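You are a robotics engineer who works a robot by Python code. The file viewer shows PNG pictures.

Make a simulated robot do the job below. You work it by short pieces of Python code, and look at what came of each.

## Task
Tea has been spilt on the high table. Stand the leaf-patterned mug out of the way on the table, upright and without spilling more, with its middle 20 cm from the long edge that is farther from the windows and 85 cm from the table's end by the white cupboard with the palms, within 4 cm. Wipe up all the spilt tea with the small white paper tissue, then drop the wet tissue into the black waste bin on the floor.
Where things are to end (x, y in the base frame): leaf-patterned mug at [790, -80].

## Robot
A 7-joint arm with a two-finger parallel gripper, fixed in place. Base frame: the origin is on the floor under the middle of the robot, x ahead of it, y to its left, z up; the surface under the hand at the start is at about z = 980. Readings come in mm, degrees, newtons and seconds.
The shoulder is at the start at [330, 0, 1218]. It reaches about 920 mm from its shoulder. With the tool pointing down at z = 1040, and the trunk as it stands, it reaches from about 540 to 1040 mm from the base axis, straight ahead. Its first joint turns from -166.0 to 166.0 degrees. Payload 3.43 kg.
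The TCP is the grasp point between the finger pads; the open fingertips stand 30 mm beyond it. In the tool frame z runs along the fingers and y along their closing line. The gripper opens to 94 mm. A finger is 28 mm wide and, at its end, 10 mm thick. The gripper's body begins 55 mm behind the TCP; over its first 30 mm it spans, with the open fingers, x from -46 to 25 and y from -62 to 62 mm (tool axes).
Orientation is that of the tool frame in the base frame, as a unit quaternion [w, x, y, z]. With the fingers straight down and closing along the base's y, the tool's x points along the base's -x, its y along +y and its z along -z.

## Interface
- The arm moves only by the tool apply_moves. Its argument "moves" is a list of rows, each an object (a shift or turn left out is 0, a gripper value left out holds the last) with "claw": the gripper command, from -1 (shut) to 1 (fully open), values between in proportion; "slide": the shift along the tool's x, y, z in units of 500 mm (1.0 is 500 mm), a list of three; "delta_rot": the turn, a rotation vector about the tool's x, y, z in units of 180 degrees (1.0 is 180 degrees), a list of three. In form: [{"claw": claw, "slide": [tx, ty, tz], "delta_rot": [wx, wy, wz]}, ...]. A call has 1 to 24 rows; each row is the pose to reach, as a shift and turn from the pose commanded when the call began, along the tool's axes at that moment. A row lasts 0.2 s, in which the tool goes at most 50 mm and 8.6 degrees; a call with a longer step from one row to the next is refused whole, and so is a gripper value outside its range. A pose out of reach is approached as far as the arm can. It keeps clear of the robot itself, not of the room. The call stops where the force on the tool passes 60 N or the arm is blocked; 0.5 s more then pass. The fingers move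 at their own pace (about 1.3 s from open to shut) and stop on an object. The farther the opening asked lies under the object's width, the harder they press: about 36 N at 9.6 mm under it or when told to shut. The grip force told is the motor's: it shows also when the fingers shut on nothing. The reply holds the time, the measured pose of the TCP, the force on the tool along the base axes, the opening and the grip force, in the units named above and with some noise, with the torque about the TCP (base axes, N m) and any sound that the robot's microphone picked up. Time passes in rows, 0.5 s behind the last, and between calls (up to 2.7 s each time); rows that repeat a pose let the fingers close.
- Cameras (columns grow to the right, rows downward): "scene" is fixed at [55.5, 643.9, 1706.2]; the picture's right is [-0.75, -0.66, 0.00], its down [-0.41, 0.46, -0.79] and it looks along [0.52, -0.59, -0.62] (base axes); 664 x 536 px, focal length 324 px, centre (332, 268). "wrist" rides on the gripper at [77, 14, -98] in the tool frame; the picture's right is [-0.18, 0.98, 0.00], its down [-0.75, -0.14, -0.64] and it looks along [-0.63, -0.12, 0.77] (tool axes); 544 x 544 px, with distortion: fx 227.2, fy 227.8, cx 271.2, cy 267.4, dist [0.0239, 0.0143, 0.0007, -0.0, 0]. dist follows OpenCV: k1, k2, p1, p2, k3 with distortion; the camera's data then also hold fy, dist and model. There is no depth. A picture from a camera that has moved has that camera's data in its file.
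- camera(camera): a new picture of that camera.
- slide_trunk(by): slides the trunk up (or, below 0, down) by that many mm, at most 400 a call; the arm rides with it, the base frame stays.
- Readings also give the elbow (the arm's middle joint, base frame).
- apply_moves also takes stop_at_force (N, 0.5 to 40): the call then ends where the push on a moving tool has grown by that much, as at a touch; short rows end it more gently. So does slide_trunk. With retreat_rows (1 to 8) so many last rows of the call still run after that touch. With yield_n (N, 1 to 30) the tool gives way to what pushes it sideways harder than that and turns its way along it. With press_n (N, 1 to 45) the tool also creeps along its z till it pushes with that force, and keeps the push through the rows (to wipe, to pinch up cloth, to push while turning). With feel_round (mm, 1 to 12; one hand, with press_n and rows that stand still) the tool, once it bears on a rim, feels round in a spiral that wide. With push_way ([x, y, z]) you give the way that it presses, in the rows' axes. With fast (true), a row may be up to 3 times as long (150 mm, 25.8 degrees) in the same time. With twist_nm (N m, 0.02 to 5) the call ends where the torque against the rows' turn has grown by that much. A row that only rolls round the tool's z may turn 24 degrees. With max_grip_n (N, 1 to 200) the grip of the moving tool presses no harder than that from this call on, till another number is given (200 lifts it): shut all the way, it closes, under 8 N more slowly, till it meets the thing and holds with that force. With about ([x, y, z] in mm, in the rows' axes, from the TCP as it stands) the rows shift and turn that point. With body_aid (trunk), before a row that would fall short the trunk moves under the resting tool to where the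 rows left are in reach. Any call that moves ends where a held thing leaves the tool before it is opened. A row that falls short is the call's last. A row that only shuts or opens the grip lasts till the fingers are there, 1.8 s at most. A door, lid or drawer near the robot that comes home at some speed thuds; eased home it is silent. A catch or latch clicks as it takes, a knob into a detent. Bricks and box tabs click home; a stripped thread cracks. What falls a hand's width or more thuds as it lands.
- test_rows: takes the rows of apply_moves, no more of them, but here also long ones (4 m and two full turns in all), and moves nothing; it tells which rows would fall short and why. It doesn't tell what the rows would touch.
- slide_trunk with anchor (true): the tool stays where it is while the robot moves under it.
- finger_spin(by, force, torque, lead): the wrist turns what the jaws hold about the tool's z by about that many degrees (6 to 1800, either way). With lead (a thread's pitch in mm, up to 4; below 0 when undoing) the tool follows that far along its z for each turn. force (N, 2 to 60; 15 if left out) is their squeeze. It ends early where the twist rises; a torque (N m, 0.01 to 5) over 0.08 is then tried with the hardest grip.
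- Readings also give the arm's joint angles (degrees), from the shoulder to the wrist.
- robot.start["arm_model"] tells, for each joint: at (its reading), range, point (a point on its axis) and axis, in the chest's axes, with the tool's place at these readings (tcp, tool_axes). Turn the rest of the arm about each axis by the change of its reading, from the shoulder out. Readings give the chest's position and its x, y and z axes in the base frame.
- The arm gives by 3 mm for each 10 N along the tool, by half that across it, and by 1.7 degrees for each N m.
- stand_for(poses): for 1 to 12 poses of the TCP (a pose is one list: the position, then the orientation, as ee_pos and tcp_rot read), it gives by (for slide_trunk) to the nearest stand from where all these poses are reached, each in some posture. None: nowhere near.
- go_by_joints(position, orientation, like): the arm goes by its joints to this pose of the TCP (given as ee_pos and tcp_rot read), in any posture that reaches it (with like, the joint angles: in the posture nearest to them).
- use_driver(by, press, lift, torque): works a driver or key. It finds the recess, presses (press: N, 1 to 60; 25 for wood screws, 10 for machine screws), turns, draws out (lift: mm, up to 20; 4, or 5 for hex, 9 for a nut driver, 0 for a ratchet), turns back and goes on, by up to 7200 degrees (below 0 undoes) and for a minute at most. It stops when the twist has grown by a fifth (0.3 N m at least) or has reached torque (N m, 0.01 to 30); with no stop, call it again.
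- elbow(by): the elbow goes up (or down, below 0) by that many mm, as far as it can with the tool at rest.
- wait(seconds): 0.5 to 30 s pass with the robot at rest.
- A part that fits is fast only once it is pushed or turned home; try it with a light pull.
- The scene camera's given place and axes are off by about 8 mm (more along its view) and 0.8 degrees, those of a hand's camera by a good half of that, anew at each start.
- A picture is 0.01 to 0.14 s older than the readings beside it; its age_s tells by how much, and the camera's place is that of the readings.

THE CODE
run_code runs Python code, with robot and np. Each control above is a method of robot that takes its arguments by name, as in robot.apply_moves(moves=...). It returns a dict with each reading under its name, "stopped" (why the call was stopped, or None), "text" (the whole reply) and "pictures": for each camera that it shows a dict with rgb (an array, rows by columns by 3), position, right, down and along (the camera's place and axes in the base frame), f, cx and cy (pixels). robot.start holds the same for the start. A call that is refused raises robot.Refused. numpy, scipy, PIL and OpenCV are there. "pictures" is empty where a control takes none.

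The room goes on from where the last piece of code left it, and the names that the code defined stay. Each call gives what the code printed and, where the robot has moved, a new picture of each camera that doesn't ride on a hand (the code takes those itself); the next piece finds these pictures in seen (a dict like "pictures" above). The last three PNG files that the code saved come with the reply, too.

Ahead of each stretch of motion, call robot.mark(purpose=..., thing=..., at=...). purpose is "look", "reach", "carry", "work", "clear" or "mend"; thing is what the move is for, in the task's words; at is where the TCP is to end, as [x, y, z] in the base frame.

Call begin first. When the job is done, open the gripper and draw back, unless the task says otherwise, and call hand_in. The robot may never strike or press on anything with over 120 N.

Request:
begin()

```text
The code runs in /workdir/runs/start0.
clock: 0.0
ee_pos: [653.4, -58.0, 1328.3]
tcp_rot: [0.0, -0.001, 1.0, 0.0]
wrist_force: [-0.3, 0.1, -0.7]
torque: [0.02, -0.03, 0.0]
grip_width: 94.0
finger_force: 0.1
joint angles: [67.5, 111.9, -56.1, 102.5, -58.2, 115.2, -130.9]
elbow: [489.2, -298.3, 1378.5]
trunk travel left (down, up): [-413.0, 197.0]
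chest position: [329.8, -0.5, 1217.6]
chest axes: [[1.0, -0.0002, -0.0002], [0.0002, 1.0, 0.0], [0.0002, 0.0, 1.0]]
at 0 s; pictures: scene
```

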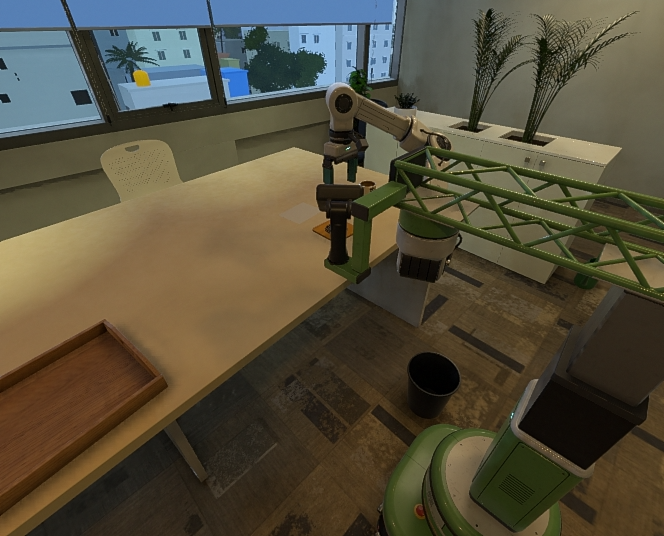

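```python
from PIL import Image
import cv2
print(robot.start.keys())
print(robot.start['arm_model'])
r=robot.camera(camera='wrist'); print(r['text']); w0=r['pictures']['wrist']
print({k:v for k,v in w0.items() if k!='rgb'})
Image.fromarray(w0['rgb']).resize((1088,1088),Image.LANCZOS).save('w0.png')
r=robot.camera(camera='scene'); s0=r['pictures']['scene']
print({k:v for k,v in s0.items() if k!='rgb'})
Image.fromarray(s0['rgb']).resize((1328,1072),Image.LANCZOS).save('s0.png')
Image.fromarray(s0['rgb'][130:300,250:450]).resize((1200,1020),Image.LANCZOS).save('s0c.png')
```

```text
dict_keys(['stopped', 'text', 'clock', 'ee_pos', 'tcp_rot', 'wrist_force', 'torque', 'grip_width', 'finger_force', 'joint angles', 'elbow', 'trunk travel left (down, up)', 'chest position', 'chest axes', 'pictures', 'arm_model'])
{'at': [67.47, 111.91, -56.07, 102.55, -58.24, 115.16, -130.93], 'range': [[-164.0, 164.0], [-66.0, 124.0], [-147.0, 147.0], [2.0, 147.0], [-164.0, 164.0], [-115.0, 115.0], [-172.0, 172.0]], 'point': [[-0.2, 0.1, 100.3], [-0.2, 0.1, 0.3], [39.4, -95.3, 41.8], [157.4, -298.7, 158.2], [238.5, -253.9, 220.7], [322.3, -58.5, 315.7], [322.2, -58.5, 245.7]], 'axis': [[0.0002, 0.0, -1.0], [-0.9236, -0.3832, -0.0001], [0.3555, -0.8569, 0.3732], [-0.6343, 0.072, 0.7697], [0.5928, 0.6844, 0.4245], [-0.7557, 0.6549, -0.0003], [-0.0002, -0.0007, -1.0]], 'slides': [False, False, False, False, False, False, False], 'tcp': [322.2, -58.6, 110.7], 'tool_axes': [[-1.0, -0.0003, 0.0002], [-0.0003, 1.0, -0.0007], [-0.0002, -0.0007, -1.0]]}
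taken
{'position': array([ 575.2,  -43.3, 1427.4]), 'right': array([ 1.844e-01,  9.828e-01, -3.000e-04]), 'down': array([ 0.7546, -0.1414,  0.6408]), 'along': array([ 0.6297, -0.1183, -0.7677]), 'f': 227.2, 'cx': 271.2, 'cy': 267.4, 'fy': 227.8, 'dist': array([ 0.0239,  0.0143,  0.0007, -0.    ,  0.    ]), 'model': 'radial', 'age_s': 0.029}
{'position': array([  55.5,  643.9, 1706.2]), 'right': array([-0.7478, -0.6639,  0.    ]), 'down': array([-0.4094,  0.4611, -0.7873]), 'along': array([ 0.5227, -0.5887, -0.6166]), 'f': 324.4, 'cx': 332.0, 'cy': 268.0, 'age_s': 0.093}
at 0 s; pictures: w0.png, s0.png, s0c.png
```

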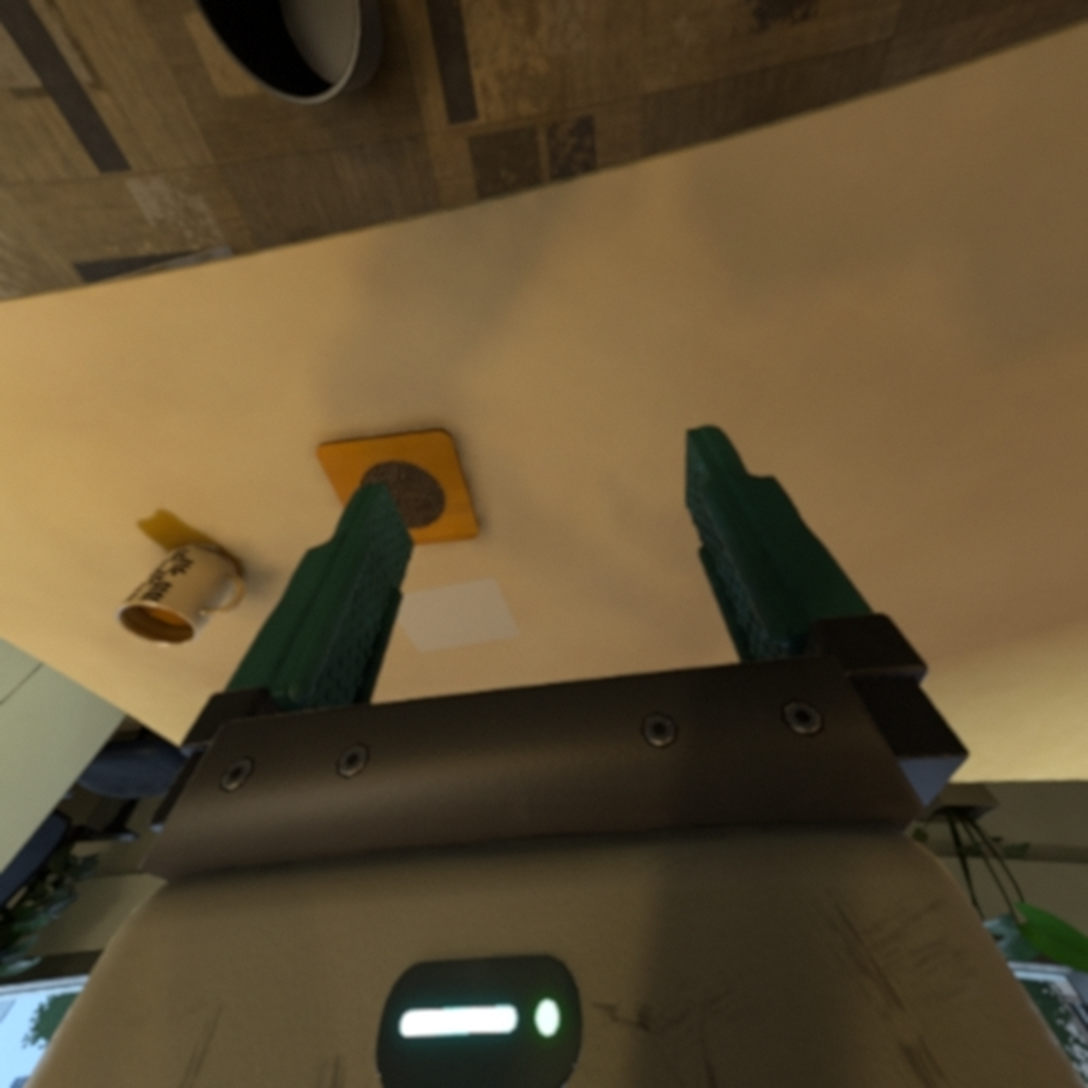

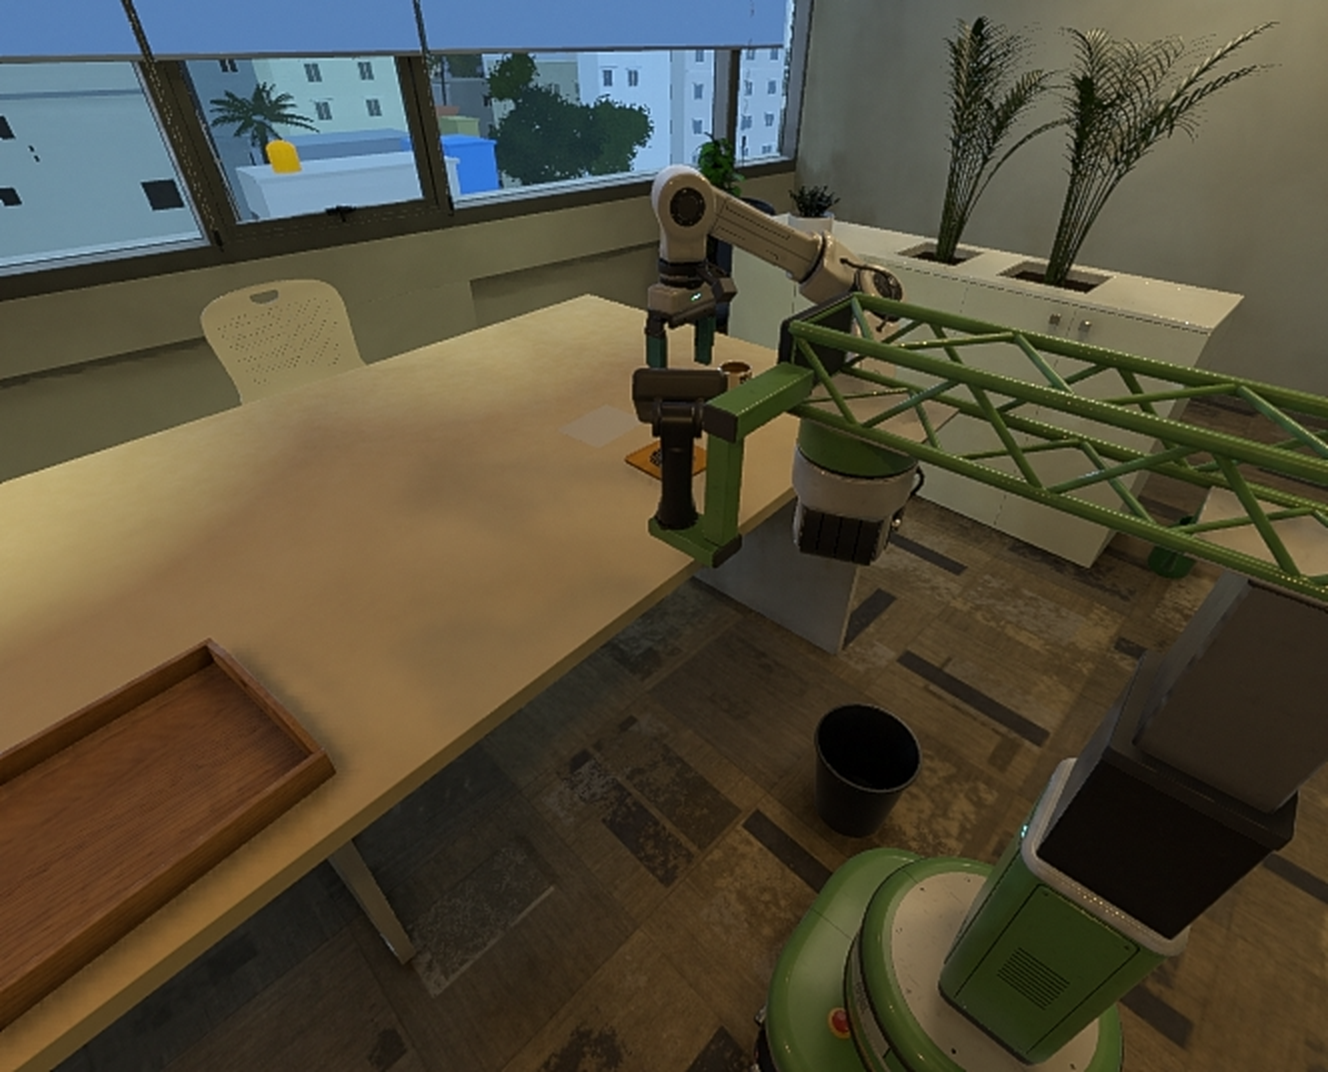

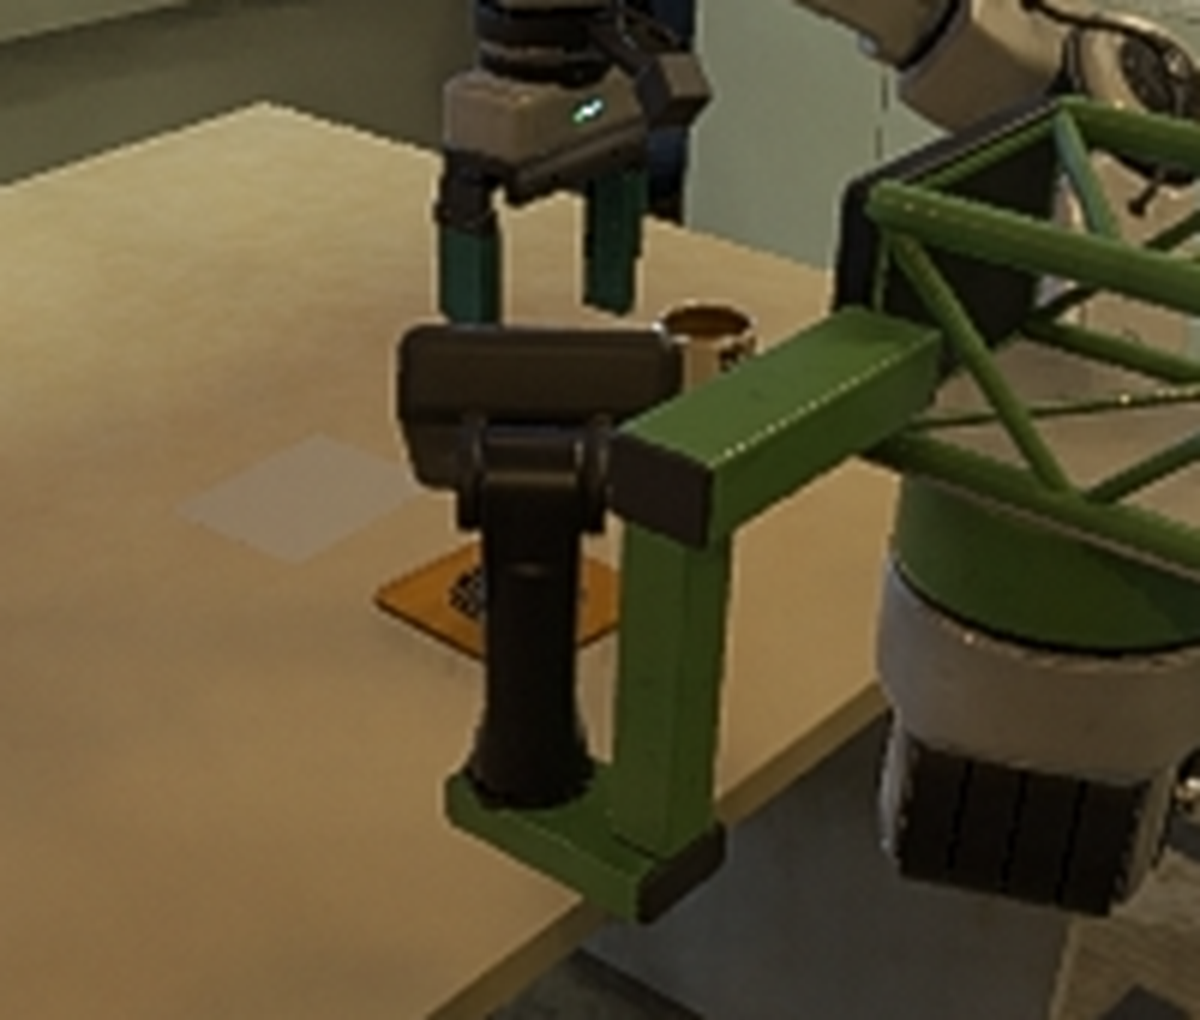

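```python
from scipy.spatial.transform import Rotation as Rot, Slerp
np.set_printoptions(suppress=True,precision=2)
def ray(c,u,v):
    if 'dist' in c:
        K=np.array([[c['f'],0,c['cx']],[0,c['fy'],c['cy']],[0,0,1]])
        p=cv2.undistortPointsIter(np.array([[[u,v]]],float),K,np.array(c['dist'],float),None,None,(3,100,1e-9))[0,0]
    else: p=[(u-c['cx'])/c['f'],(v-c['cy'])/c['f']]
    d=c['right']*p[0]+c['down']*p[1]+c['along']
    return d/np.linalg.norm(d)
def onz(c,u,v,z=980):
    d=ray(c,u,v); return c['position']+d*(z-c['position'][2])/d[2]
def proj(c,P):
    P=np.atleast_2d(P)-c['position']
    Q=np.stack([P@c['right'],P@c['down'],P@c['along']],1)
    if 'dist' in c:
        K=np.array([[c['f'],0,c['cx']],[0,c['fy'],c['cy']],[0,0,1]])
        return cv2.projectPoints(Q,np.zeros(3),np.zeros(3),K,np.array(c['dist'],float))[0][:,0]
    return Q[:,:2]/Q[:,2:]*c['f']+[c['cx'],c['cy']]
def tri(obs):
    A=np.zeros((3,3));b=np.zeros(3)
    for c,u,v in obs:
        d=ray(c,u,v);M=np.eye(3)-np.outer(d,d);A+=M;b+=M@c['position']
    P=np.linalg.solve(A,b)
    return P,[np.linalg.norm(np.cross(P-c['position'],ray(c,u,v))) for c,u,v in obs]
def crop(c,x0,y0,x1,y1,s,name,gain=1):
    im=np.clip(c['rgb'][y0:y1,x0:x1].astype(float)*gain,0,255).astype(np.uint8)
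    Image.fromarray(im).resize(((x1-x0)*s,(y1-y0)*s),Image.BICUBIC).save(name)
def ortho(c,x0,x1,y0,y1,z,s,name=None,grid=50,gain=1):
    # image: up = +x, right = -y
    xs=np.arange(x1,x0,-1/s); ys=np.arange(y1,y0,-1/s)
    X,Y=np.meshgrid(xs,ys,indexing='ij')
    P=np.stack([X.ravel(),Y.ravel(),np.full(X.size,z)],1)-c['position']
    a=P@c['right'];b=P@c['down'];d=P@c['along']; a/=d;b/=d
    if 'dist' in c:
        k1,k2,p1,p2,k3=c['dist'];r2=a*a+b*b;f=1+k1*r2+k2*r2*r2
        a,b=a*f+2*p1*a*b+p2*(r2+2*a*a),b*f+p1*(r2+2*b*b)+2*p2*a*b
    u=(a*c['f']+c['cx']).reshape(X.shape).astype(np.float32);v=(b*c.get('fy',c['f'])+c['cy']).reshape(X.shape).astype(np.float32)
    im=cv2.remap(np.ascontiguousarray(c['rgb']),u,v,cv2.INTER_CUBIC)
    raw=im.copy()
    im=np.clip(im.astype(float)*gain,0,255).astype(np.uint8)
    if grid:
        ov=im.copy()
        for x in range(int(np.ceil(x0/grid))*grid,int(x1),grid):
            r=int((x1-x)*s);cv2.line(ov,(0,r),(im.shape[1],r),(0,255,255),1);cv2.putText(im,str(x),(2,r-2),0,0.5,(255,255,255),1);cv2.putText(ov,str(x),(2,r-2),0,0.5,(255,255,255),1)
        for y in range(int(np.ceil(y0/grid))*grid,int(y1),grid):
            r=int((y1-y)*s);cv2.line(ov,(r,0),(r,im.shape[0]),(0,255,255),1);cv2.putText(im,str(y),(r+2,14),0,0.5,(255,255,255),1);cv2.putText(ov,str(y),(r+2,14),0,0.5,(255,255,255),1)
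        im=cv2.addWeighted(im,0.75,ov,0.25,0)
    if name: Image.fromarray(im).save(name)
    return raw
ortho(w0,500,1150,-700,100,980,1.4,'o0.png')
ortho(s0,500,1150,-700,100,980,1.4,'o1.png')
crop(w0,40,235,140,335,10,'c0.png',1.3)
for p in [(0,301),(400,220),(800,120),(1087,25)]: print('edge w',onz(w0,p[0]/2,p[1]/2))
for p in [(0,637),(180,745)]: print('end w',onz(w0,p[0]/2,p[1]/2))
for p in [(340,823),(690,565),(790,490)]: print('edge s',onz(s0,p[0]/2,p[1]/2))
for p in [(587,294),(775,349)]: print('end s',onz(s0,p[0]/2,p[1]/2))
```

```text
edge w [ 599.9 -521.4  980. ]
edge w [ 597.43 -164.16  980.  ]
edge w [598.52 138.83 980.  ]
edge w [597.56 298.62 980.  ]
end w [ 986.51 -934.19  980.  ]
end w [1343.11 -921.71  980.  ]
edge s [593.67 603.87 980.  ]
edge s [584.1  -18.69 980.  ]
edge s [ 581.91 -327.76  980.  ]
end s [1773.86 -889.49  980.  ]
end s [1011.07 -912.53  980.  ]
at 0 s; pictures: o0.png, o1.png, c0.png
```

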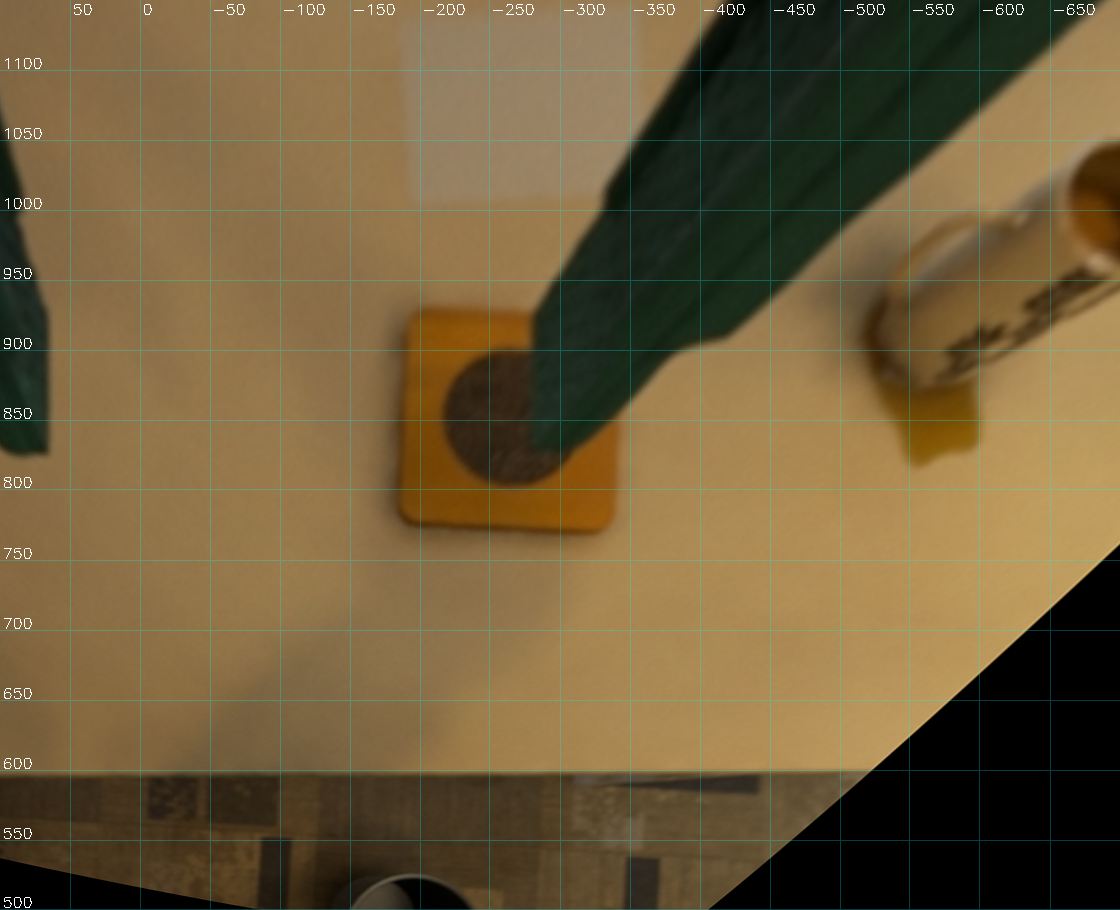

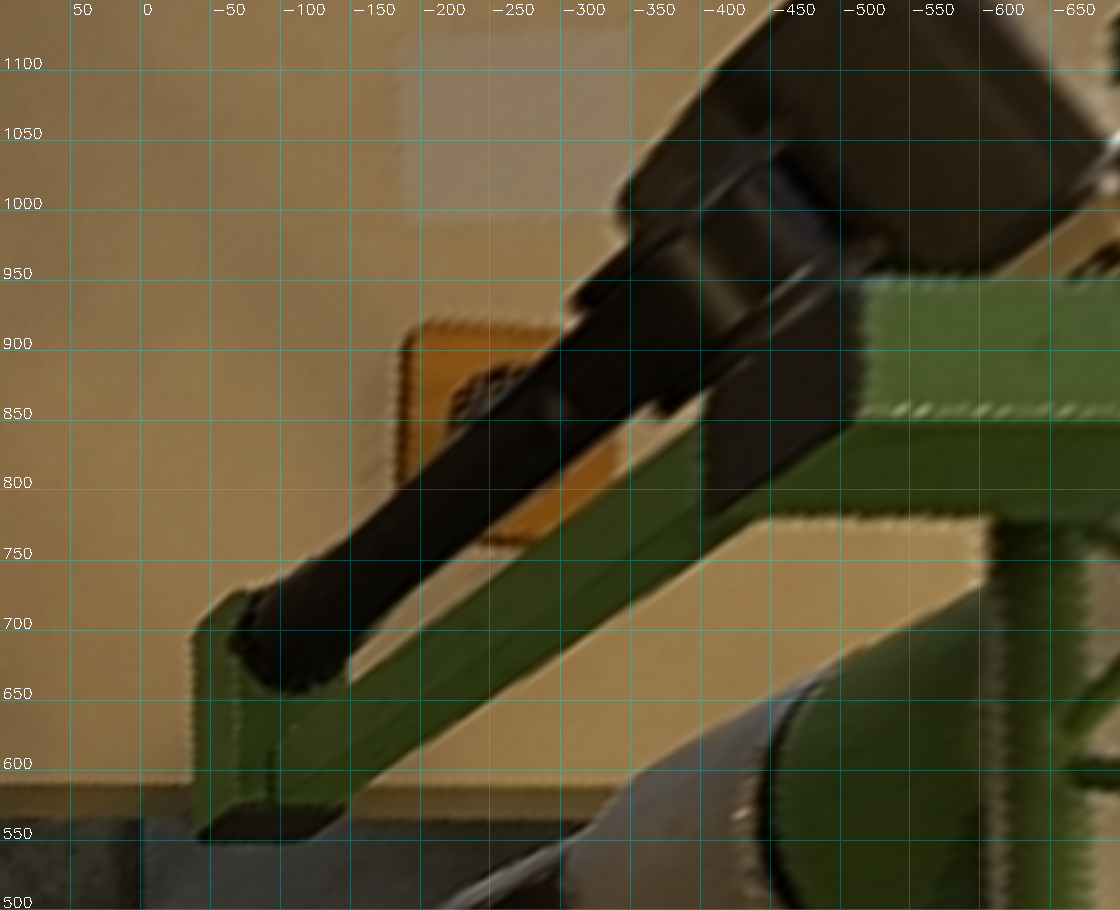

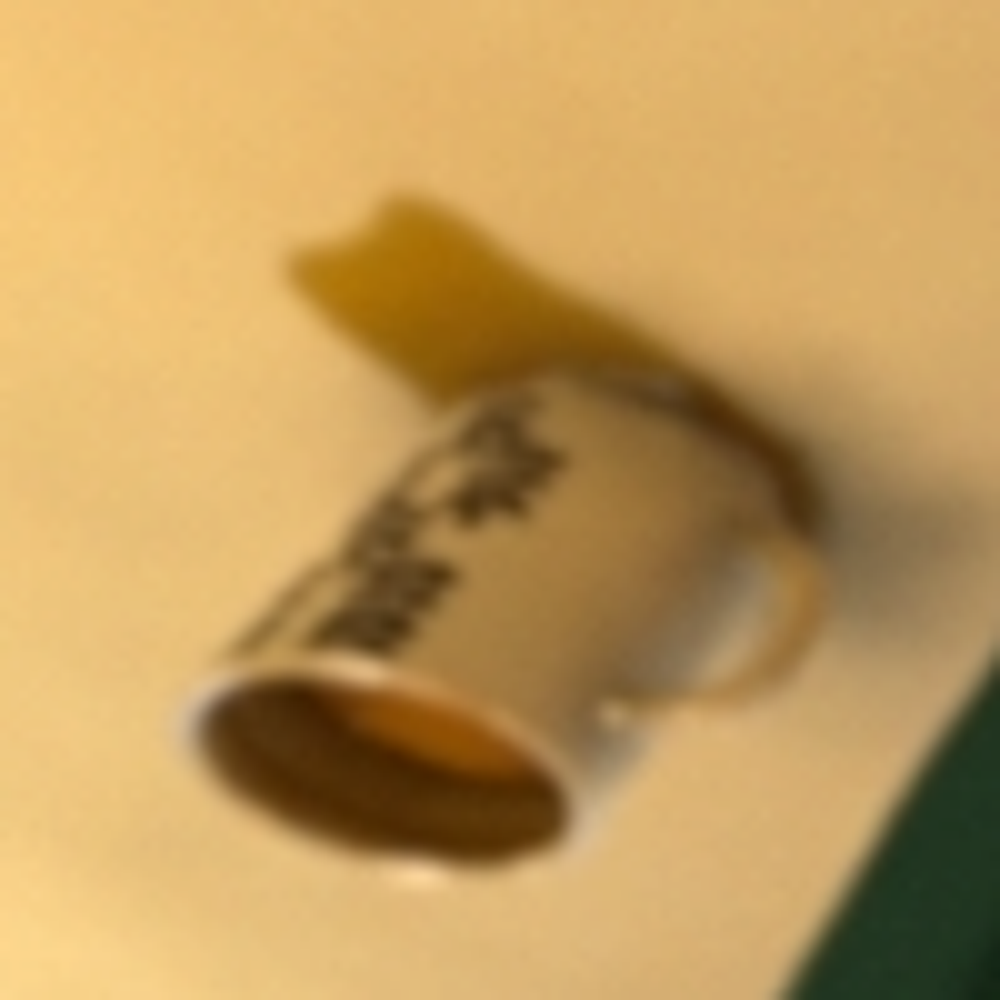

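```python
def avg(cam,n=6):
    ps=[robot.camera(camera=cam)['pictures'][cam] for _ in range(n)]
    c=dict(ps[-1]); c['rgb']=np.mean([p['rgb'] for p in ps],0).round().astype(np.uint8)
    for k in ['position','right','down','along']: c[k]=np.mean([p[k] for p in ps],0)
    return c
w0=avg('wrist');s0=avg('scene')
from scipy.optimize import least_squares
rim=[(185,725),(215,675),(300,655),(380,660),(480,705),(560,760),(592,815),(565,858),(500,882),(420,882),(310,845),(220,785)]
rim=[(40+(a+.5)/10-.5,235+(b+.5)/10-.5) for a,b in rim]
def fitc(P):
    f=least_squares(lambda p:np.hypot(P[:,0]-p[0],P[:,1]-p[1])-p[2],[*P[:,:2].mean(0),40]);return f.x,np.std(f.fun)
for z in [1060,1070,1080,1090]:
    print(z,fitc(np.array([onz(w0,*p,z) for p in rim])), onz(s0,250+707/6-.5,130+323/6-.5,z))
for p in [(560,372),(650,385),(720,425),(780,490)]:
    print(onz(w0,40+p[0]/10-.5,235+p[1]/10-.5,982))
for z in (1020,1030,1040): print('handle',onz(w0,40+81-.5,235+65-.5,z))
crop(s0,340,165,400,215,16,'c1.png',1.3)
crop(s0,390,335,480,430,10,'c2.png',2.5)
crop(w0,80,0,210,70,8,'c3.png',2.5)
```

```text
1060 (array([ 929.02, -588.36,   42.52]), np.float64(1.4191366777921508)) [ 917.01 -584.24 1060.  ]
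1070 (array([ 919.39, -573.52,   41.36]), np.float64(1.3805102031652554)) [ 903.68 -565.24 1070.  ]
1080 (array([ 909.76, -558.69,   40.21]), np.float64(1.3418837285383898)) [ 890.35 -546.23 1080.  ]
1090 (array([ 900.13, -543.85,   39.05]), np.float64(1.3032572539115022)) [ 877.01 -527.22 1090.  ]
[ 871.83 -554.22  982.  ]
[ 879.88 -535.43  982.  ]
[ 895.57 -526.99  982.  ]
[ 919.57 -526.23  982.  ]
handle [ 943.62 -512.13 1020.  ]
handle [ 934.58 -500.62 1030.  ]
handle [ 925.54 -489.11 1040.  ]
at 0 s; pictures: c1.png, c2.png, c3.png
```

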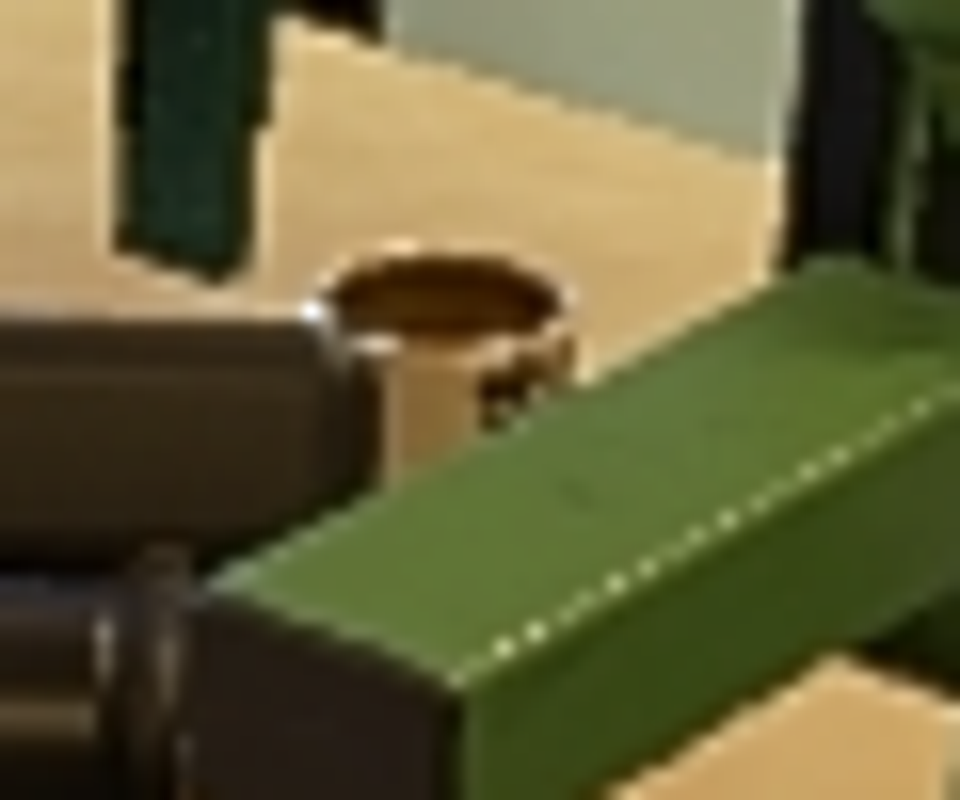

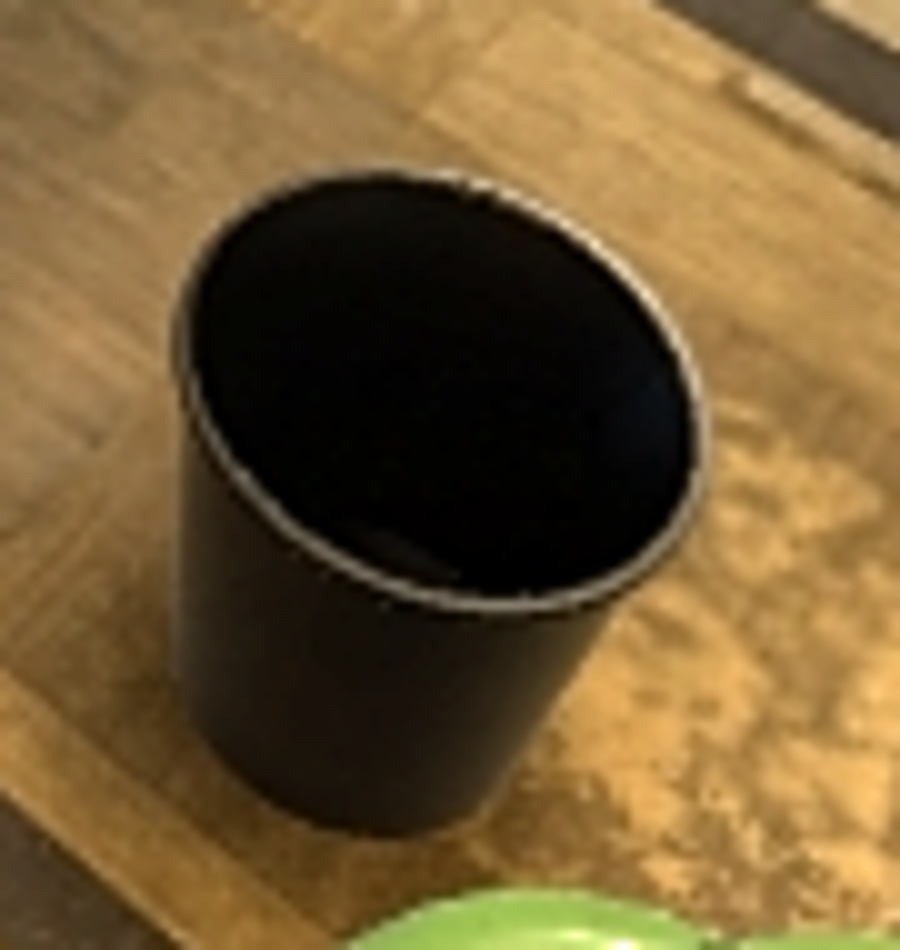

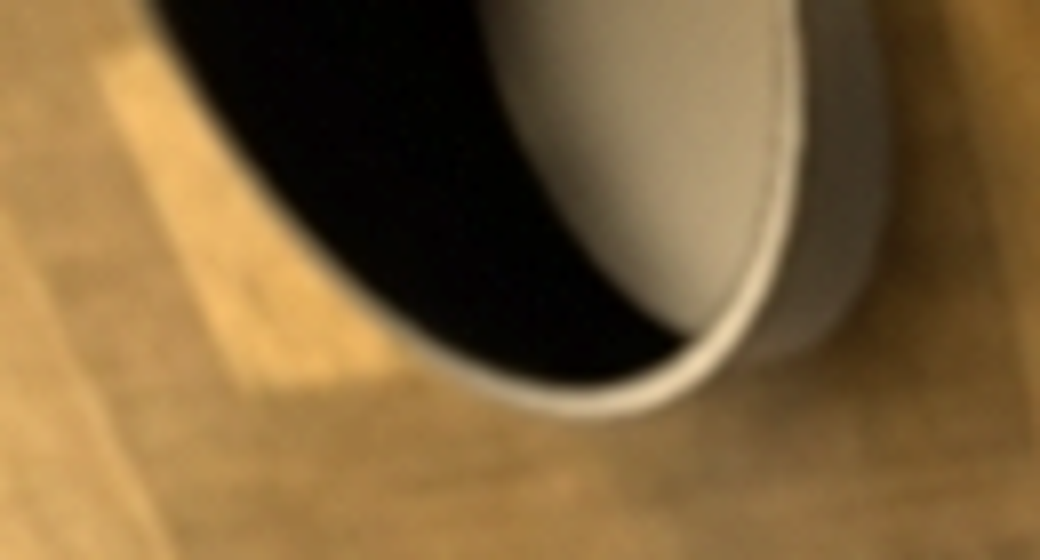

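```python
bs=[(175,340),(215,235),(300,178),(400,168),(500,190),(600,250),(680,350),(708,440),(680,530),(600,598),(500,612),(400,595),(300,540),(210,440)]
bs=[(390+a/10-.5,335+b/10-.5) for a,b in bs]
bw=[(140,10),(240,170),(360,310),(480,395),(580,420),(680,398),(760,310),(803,160),(800,20)]
bw=[(80+a/8-.5,b/8-.5) for a,b in bw]
for z in [240,270,300,330]:
    print(z,fitc(np.array([onz(s0,*p,z) for p in bs])),fitc(np.array([onz(w0,*p,z) for p in bw])))
bb=[(185,710),(240,785),(320,828),(400,840),(470,820)]
print(fitc(np.array([onz(s0,390+a/10-.5,335+b/10-.5,0) for a,b in bb])))
def q2R(q): return Rot.from_quat([q[1],q[2],q[3],q[0]])
def R2q(R): q=R.as_quat(); return [q[3],q[0],q[1],q[2]]
R0=Rot.from_matrix(np.diag([-1,1,-1.]))
def ori(yaw,tilt=0):
    # yaw about base z ; tilt>0 : fingers lean outward (toward +x before yaw)
    return Rot.from_euler('z',yaw,degrees=True)*Rot.from_euler('y',-tilt,degrees=True)*R0
print(ori(0,30).as_matrix())
for name,p,R in [('mug',[910,-560,1070],ori(-45,0)),('mug',[910,-560,1070],ori(45,0)),('mug',[910,-560,1150],ori(45,0)),('mug',[910,-560,1070],ori(-135,0)),('mug',[910,-560,1050],ori(-45,45)),('mug',[910,-560,1050],ori(-80,45)),('mug',[910,-560,1050],ori(0,45)),('tis',[1070,-270,1005],ori(0,0)),('tis',[1070,-270,1080],ori(0,0)),('wipe',[950,-600,1005],ori(0,0)),('bin',[330,-310,600],ori(0,0)),('bin',[330,-310,450],ori(0,0)),('bin',[330,-310,800],ori(0,0))]:
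    print(name,p,robot.stand_for(poses=[list(p)+R2q(R)])['text'])
```

```text
240 (array([ 321.61, -449.33,  132.72]), np.float64(1.007453129597099)) (array([ 309.84, -443.73,  136.87]), np.float64(0.5499669734930902))
270 (array([ 316.16, -426.96,  130.  ]), np.float64(0.9868395749061373)) (array([ 316.55, -433.61,  133.41]), np.float64(0.5360719008934616))
300 (array([ 310.72, -404.59,  127.29]), np.float64(0.966226020215157)) (array([ 323.25, -423.5 ,  129.95]), np.float64(0.5221768282938374))
330 (array([ 305.28, -382.22,  124.57]), np.float64(0.9456124655241884)) (array([ 329.96, -413.38,  126.49]), np.float64(0.5082817556942159))
(array([ 313.36, -423.37,   98.85]), np.float64(0.5966826514934479))
[[-0.87  0.    0.5 ]
 [ 0.    1.    0.  ]
 [-0.5   0.   -0.87]]
mug [910, -560, 1070] by: None
mug [910, -560, 1070] by: None
mug [910, -560, 1150] by: None
mug [910, -560, 1070] by: None
mug [910, -560, 1050] by: 0.0
mug [910, -560, 1050] by: None
mug [910, -560, 1050] by: None
tis [1070, -270, 1005] by: None
tis [1070, -270, 1080] by: None
wipe [950, -600, 1005] by: None
bin [330, -310, 600] by: 0.0
bin [330, -310, 450] by: -100.0
bin [330, -310, 800] by: 0.0
at 0 s; pictures: scene
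```

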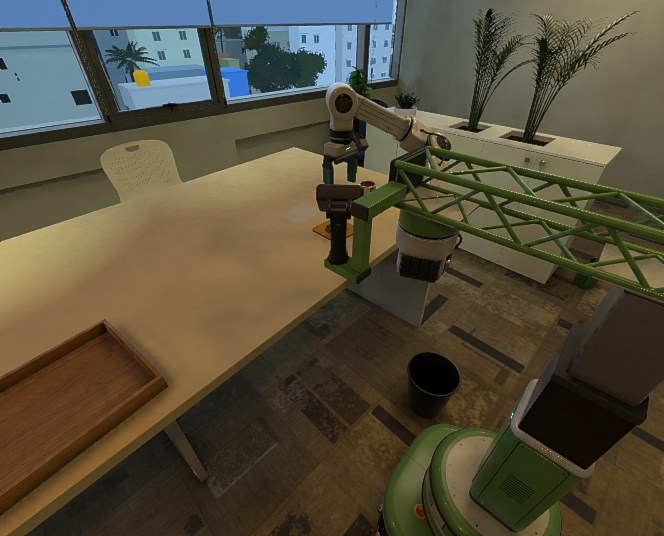

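```python
am=robot.start['arm_model']
AT=np.array(am['at']);PT=np.array(am['point']);AX=np.array(am['axis']);RG=np.array(am['range'])
TA=np.array(am['tool_axes']).T
def fk(q,chest=(329.8,-0.5,1217.6)):
    R=np.eye(3);t=np.zeros(3);pts=[]
    for i in range(7):
        pts.append(R@PT[i]+t)
        Ri=Rot.from_rotvec(AX[i]/np.linalg.norm(AX[i])*np.radians(q[i]-AT[i])).as_matrix()
        t=t+R@(PT[i]-Ri@PT[i]);R=R@Ri
    return R@np.array(am['tcp'])+t+chest,R@TA,np.array(pts)+chest
for j4 in [2,10,15,20,25,30,40,50,60]:
    q=AT.copy();q[3]=j4;p,R,pts=fk(q);print(j4,np.linalg.norm(pts[5]-pts[1]))
def cyl(c,u,v,cen,r):
    d=ray(c,u,v);o=c['position'][:2]-cen
    a=d[:2]@d[:2];b=2*o@d[:2];cc=o@o-r*r;D=b*b-4*a*cc
    s=(-b-np.sqrt(max(D,0)))/2/a;P=c['position']+s*d
    return P,np.degrees(np.arctan2(P[1]-cen[1],P[0]-cen[0])),D>0
cen=np.array([912,-562])
for p in [(625,700),(770,545)]: print(cyl(w0,40+p[0]/10-.5,235+p[1]/10-.5,cen,40.5))
for a in [-45,-60,-70,-80,-90]:
    print(a,[(t,robot.stand_for(poses=[[912,-562,1050]+R2q(ori(a,t)*Rot.from_euler('z',180,degrees=True))])['text']) for t in (30,35,40,45,50,55,60)])
```

```text
2 703.1620825297882
10 701.7777641210557
15 699.1859982609495
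20 695.2716720357928
25 690.0423791050929
30 683.5082692080475
40 666.5788843900194
50 644.615184005861
60 617.7884477804863
(array([ 917.68, -521.9 , 1057.09]), np.float64(81.93088353057286), np.True_)
(array([ 924.94, -523.62,  997.79]), np.float64(71.35999619875487), np.True_)
-45 [(30, 'by: None'), (35, 'by: None'), (40, 'by: 0.0'), (45, 'by: 0.0'), (50, 'by: 0.0'), (55, 'by: 0.0'), (60, 'by: 0.0')]
-60 [(30, 'by: None'), (35, 'by: None'), (40, 'by: None'), (45, 'by: 0.0'), (50, 'by: 0.0'), (55, 'by: 0.0'), (60, 'by: 0.0')]
-70 [(30, 'by: None'), (35, 'by: None'), (40, 'by: None'), (45, 'by: None'), (50, 'by: 0.0'), (55, 'by: 0.0'), (60, 'by: 0.0')]
-80 [(30, 'by: None'), (35, 'by: None'), (40, 'by: None'), (45, 'by: None'), (50, 'by: None'), (55, 'by: None'), (60, 'by: 0.0')]
-90 [(30, 'by: None'), (35, 'by: None'), (40, 'by: None'), (45, 'by: None'), (50, 'by: None'), (55, 'by: None'), (60, 'by: None')]
at 0 s; pictures: scene
```

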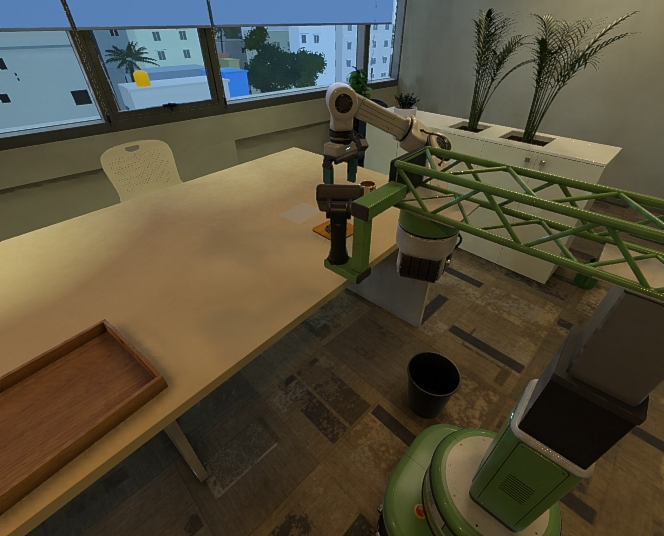

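```python
def O(a,t): return ori(a,t)*Rot.from_euler('z',180,degrees=True)
def ik(p,R,q0,w=(1,1,1,1,1,1,.1),chest=(329.8,-0.5,1217.6)):
    w=np.array(w)
    def f(q):
        pp,RR,_=fk(q,chest)
        return np.r_[pp-p,(Rot.from_matrix(RR)*R.inv()).as_rotvec()*300,0.01*w*(q-q0)]
    s=least_squares(f,np.clip(q0,RG[:,0]+.1,RG[:,1]-.1),bounds=(RG[:,0],RG[:,1]))
    return s.x,np.linalg.norm(s.fun[:6])
Rg=O(-65,52)
fw=np.array([np.cos(np.radians(-65)),np.sin(np.radians(-65)),0])
pre=np.array([912,-562,1058.])-100*fw+[0,0,100]
qp,e=ik(pre,Rg,np.array([50,108,-50,40,-20,50,0.]));print(pre,qp,e,fk(qp)[2][3])
qg,e=ik(np.array([912,-562,1058.])-8*Rg.apply([0,0,1]),Rg,qp);print(qg,e,fk(qg)[2][3])
for s in np.linspace(0,1,9):
    p,R,pts=fk(AT+(qp-AT)*s);print(p,R[:,2],pts[3])
for a in [-65,-45,-30,-15,0]:
    q,e=ik(np.array([790,-80,1060.]),O(a,52),qg);print(a,q,e,fk(q)[2][3],robot.stand_for(poses=[[790,-80,1060]+R2q(O(a,52))])['text'])
print(robot.stand_for(poses=[list(pre)+R2q(Rg)])['text'])
```

```text
[ 869.74 -471.37 1158.  ] [  67.58  118.94 -116.3    71.47 -105.94   57.27   79.64] 0.003535177251361341 [ 487.59 -295.12 1382.94]
[  60.31  101.46 -117.52   43.99 -108.71   47.96   65.69] 0.0017633438511604647 [ 540.34 -302.76 1274.68]
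[ 652.   -59.1 1328.3] [-0. -0. -1.] [ 487.2 -299.2 1375.8]
[ 706.39  -72.7  1300.53] [ 0.06 -0.   -1.  ] [ 489.11 -297.54 1377.02]
[ 757.27 -100.41 1270.02] [ 0.12 -0.04 -0.99] [ 490.54 -296.24 1377.99]
[ 801.64 -141.76 1238.94] [ 0.19 -0.12 -0.97] [ 491.46 -295.3  1378.79]
[ 837.04 -195.17 1209.87] [ 0.24 -0.22 -0.94] [ 491.84 -294.71 1379.49]
[ 861.8  -258.15 1185.35] [ 0.28 -0.35 -0.89] [ 491.65 -294.44 1380.18]
[ 875.22 -327.51 1167.62] [ 0.31 -0.48 -0.82] [ 490.88 -294.44 1380.94]
[ 877.52 -399.75 1158.26] [ 0.33 -0.6  -0.73] [ 489.53 -294.69 1381.83]
[ 869.74 -471.37 1158.  ] [ 0.33 -0.71 -0.62] [ 487.59 -295.12 1382.94]
-65 [  33.85  124.   -121.68  112.58 -104.13   88.42  139.58] 0.0018370866851800296 [ 611.96 -151.3  1409.11] by: 0.0
-45 [  42.69  124.   -115.12  123.35 -117.93   81.75  131.13] 0.0022731396383531143 [ 585.24 -189.97 1412.24] by: 0.0
-30 [  50.53  124.   -111.41  129.66 -127.64   73.35  123.19] 0.0025809404802976652 [ 556.96 -221.48 1414.09] by: 0.0
-15 [  61.49  119.73 -105.23  133.45 -135.86   63.93  109.47] 0.0028494910674401407 [ 517.49 -270.48 1393.42] by: 0.0
0 [  73.78  108.81  -97.41  133.05 -136.31   52.91   84.32] 0.002941230283557096 [ 463.88 -328.68 1333.03] by: 0.0
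by: 0.0
at 0 s; pictures: scene
```

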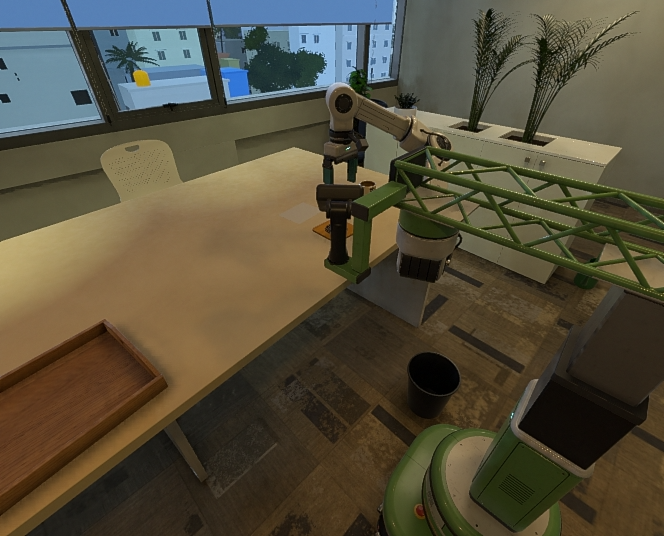

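```python
robot.mark(purpose='reach',thing='leaf-patterned mug',at=[910,-556,1062])
r=robot.go_by_joints(position=pre.tolist(),orientation=R2q(Rg),like=qp.tolist());print(r['text'])
last=r
w1=avg('wrist')
Image.fromarray(w1['rgb']).resize((1088,1088),Image.LANCZOS).save('w1.png')
ortho(w1,820,1020,-660,-460,1078,5,'o1.png',grid=20,gain=1.2)
```

```text
clock: 5.1
ee_pos: [870.3, -472.2, 1157.1]
tcp_rot: [0.234, 0.759, -0.483, 0.37]
wrist_force: [-0.2, 0.5, -0.2]
torque: [0.02, 0.01, -0.02]
grip_width: 94.0
finger_force: 0.0
joint angles: [68.3, 118.1, -114.7, 71.6, -107.1, 58.1, 79.3]
elbow: [487.1, -299.4, 1379.0]
trunk travel left (down, up): [-413.0, 197.0]
chest position: [329.8, -0.5, 1217.9]
chest axes: [[1.0, 0.0, -0.0002], [0.0, 1.0, 0.0001], [0.0002, -0.0001, 1.0]]
at 5 s; pictures: scene, w1.png, o1.png
```

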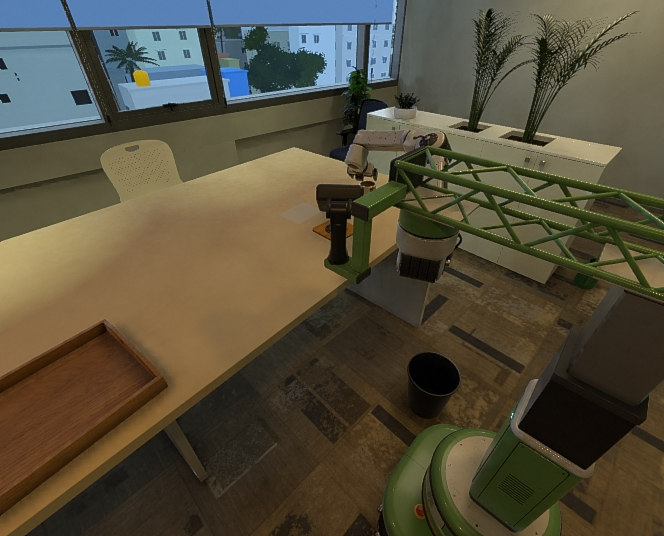

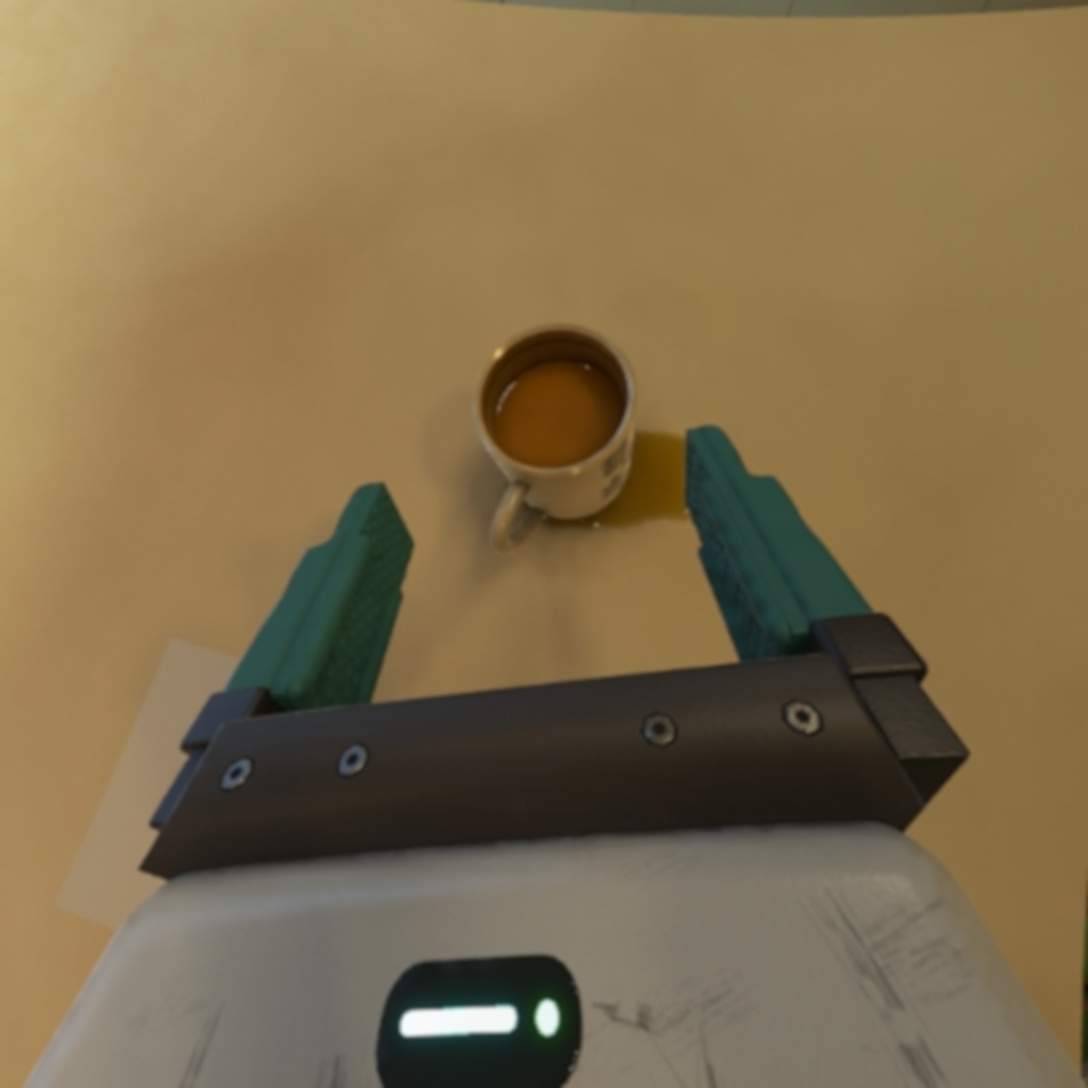

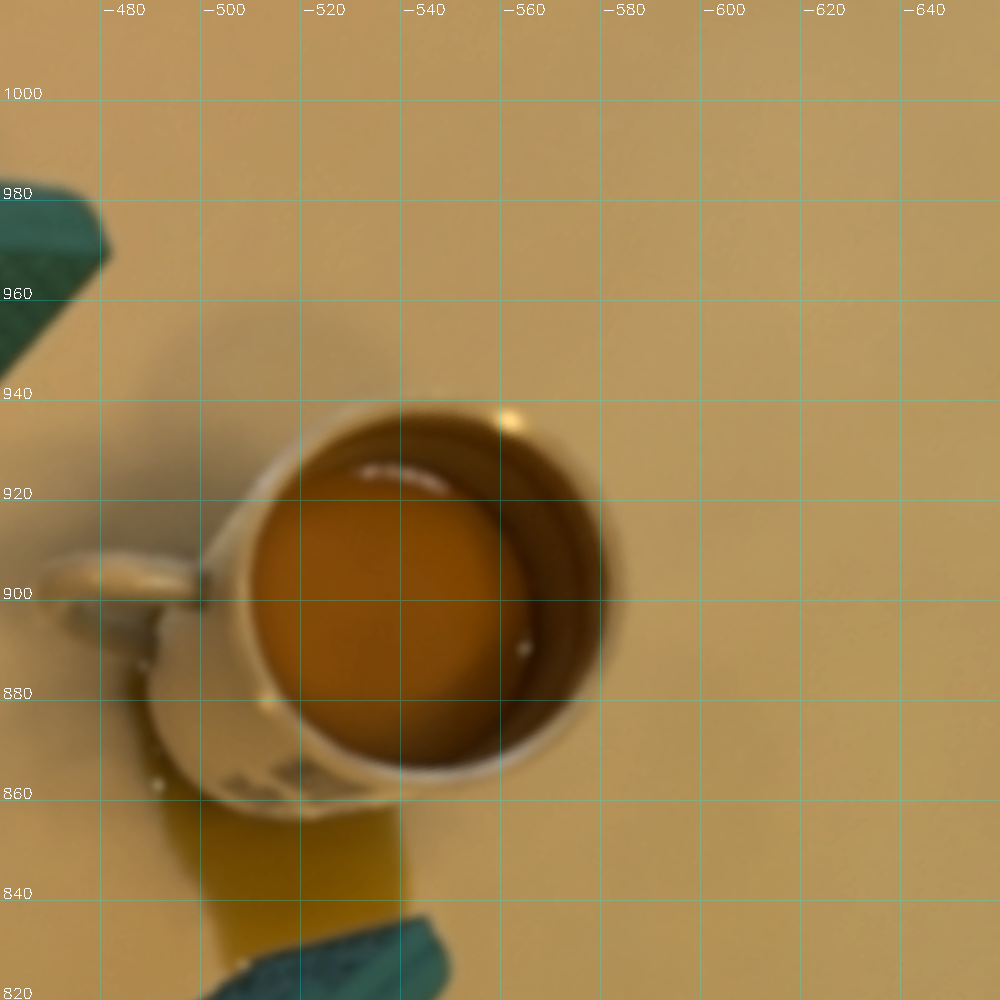

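```python
def pose(r): return np.array(r['ee_pos'],float),q2R(r['tcp_rot'])
p1,R1=pose(last)
for y in (-47,47):
    for x in (14,-14): print(x,y,proj(w1,p1+R1.apply([x,y,30])))
print(R1.inv().apply(w1['position']-p1),R1.inv().apply(w1['along']),R1.inv().apply(w1['right']))
crop(w1,150,150,390,310,6,'c0.png',1.3)
for p in [(172,638),(56,905)]: print('tis w1',onz(w1,p[0]/2-.25,p[1]/2-.25))
for p in [(497,578),(520,636),(418,652)]: print('tis w0',onz(w0,p[0]/2-.25,p[1]/2-.25))
for p in [(500,3),(800,16),(1080,6)]: print('end w1',onz(w1,p[0]/2-.25,p[1]/2-.25))
print('edge',onz(w1,543,440),onz(w1,539,520))
ortho(w1,780,980,-660,-460,980,5,'o1.png',grid=20,gain=1.2)
ortho(w0,780,980,-660,-460,980,5,'o0.png',grid=20,gain=1.2)
```

```text
14 -47 [[194.13 224.47]]
-14 -47 [[209.76 258.62]]
14 47 [[344.01 198.13]]
-14 47 [[343.17 237.83]]
[ 76.24  14.48 -99.73] [-0.63 -0.12  0.77] [-0.18  0.98 -0.  ]
tis w1 [1138.38 -346.5   980.  ]
tis w1 [1126.76 -181.3   980.  ]
tis w0 [1006.22 -189.19  980.  ]
tis w0 [1137.34 -185.42  980.  ]
tis w0 [1146.61 -356.85  980.  ]
end w1 [1085.24 -920.95  980.  ]
end w1 [ 843.79 -921.82  980.  ]
end w1 [ 680.82 -921.56  980.  ]
edge [ 599.87 -410.78  980.  ] [ 600.57 -346.31  980.  ]
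at 5 s; pictures: c0.png, o1.png, o0.png
```

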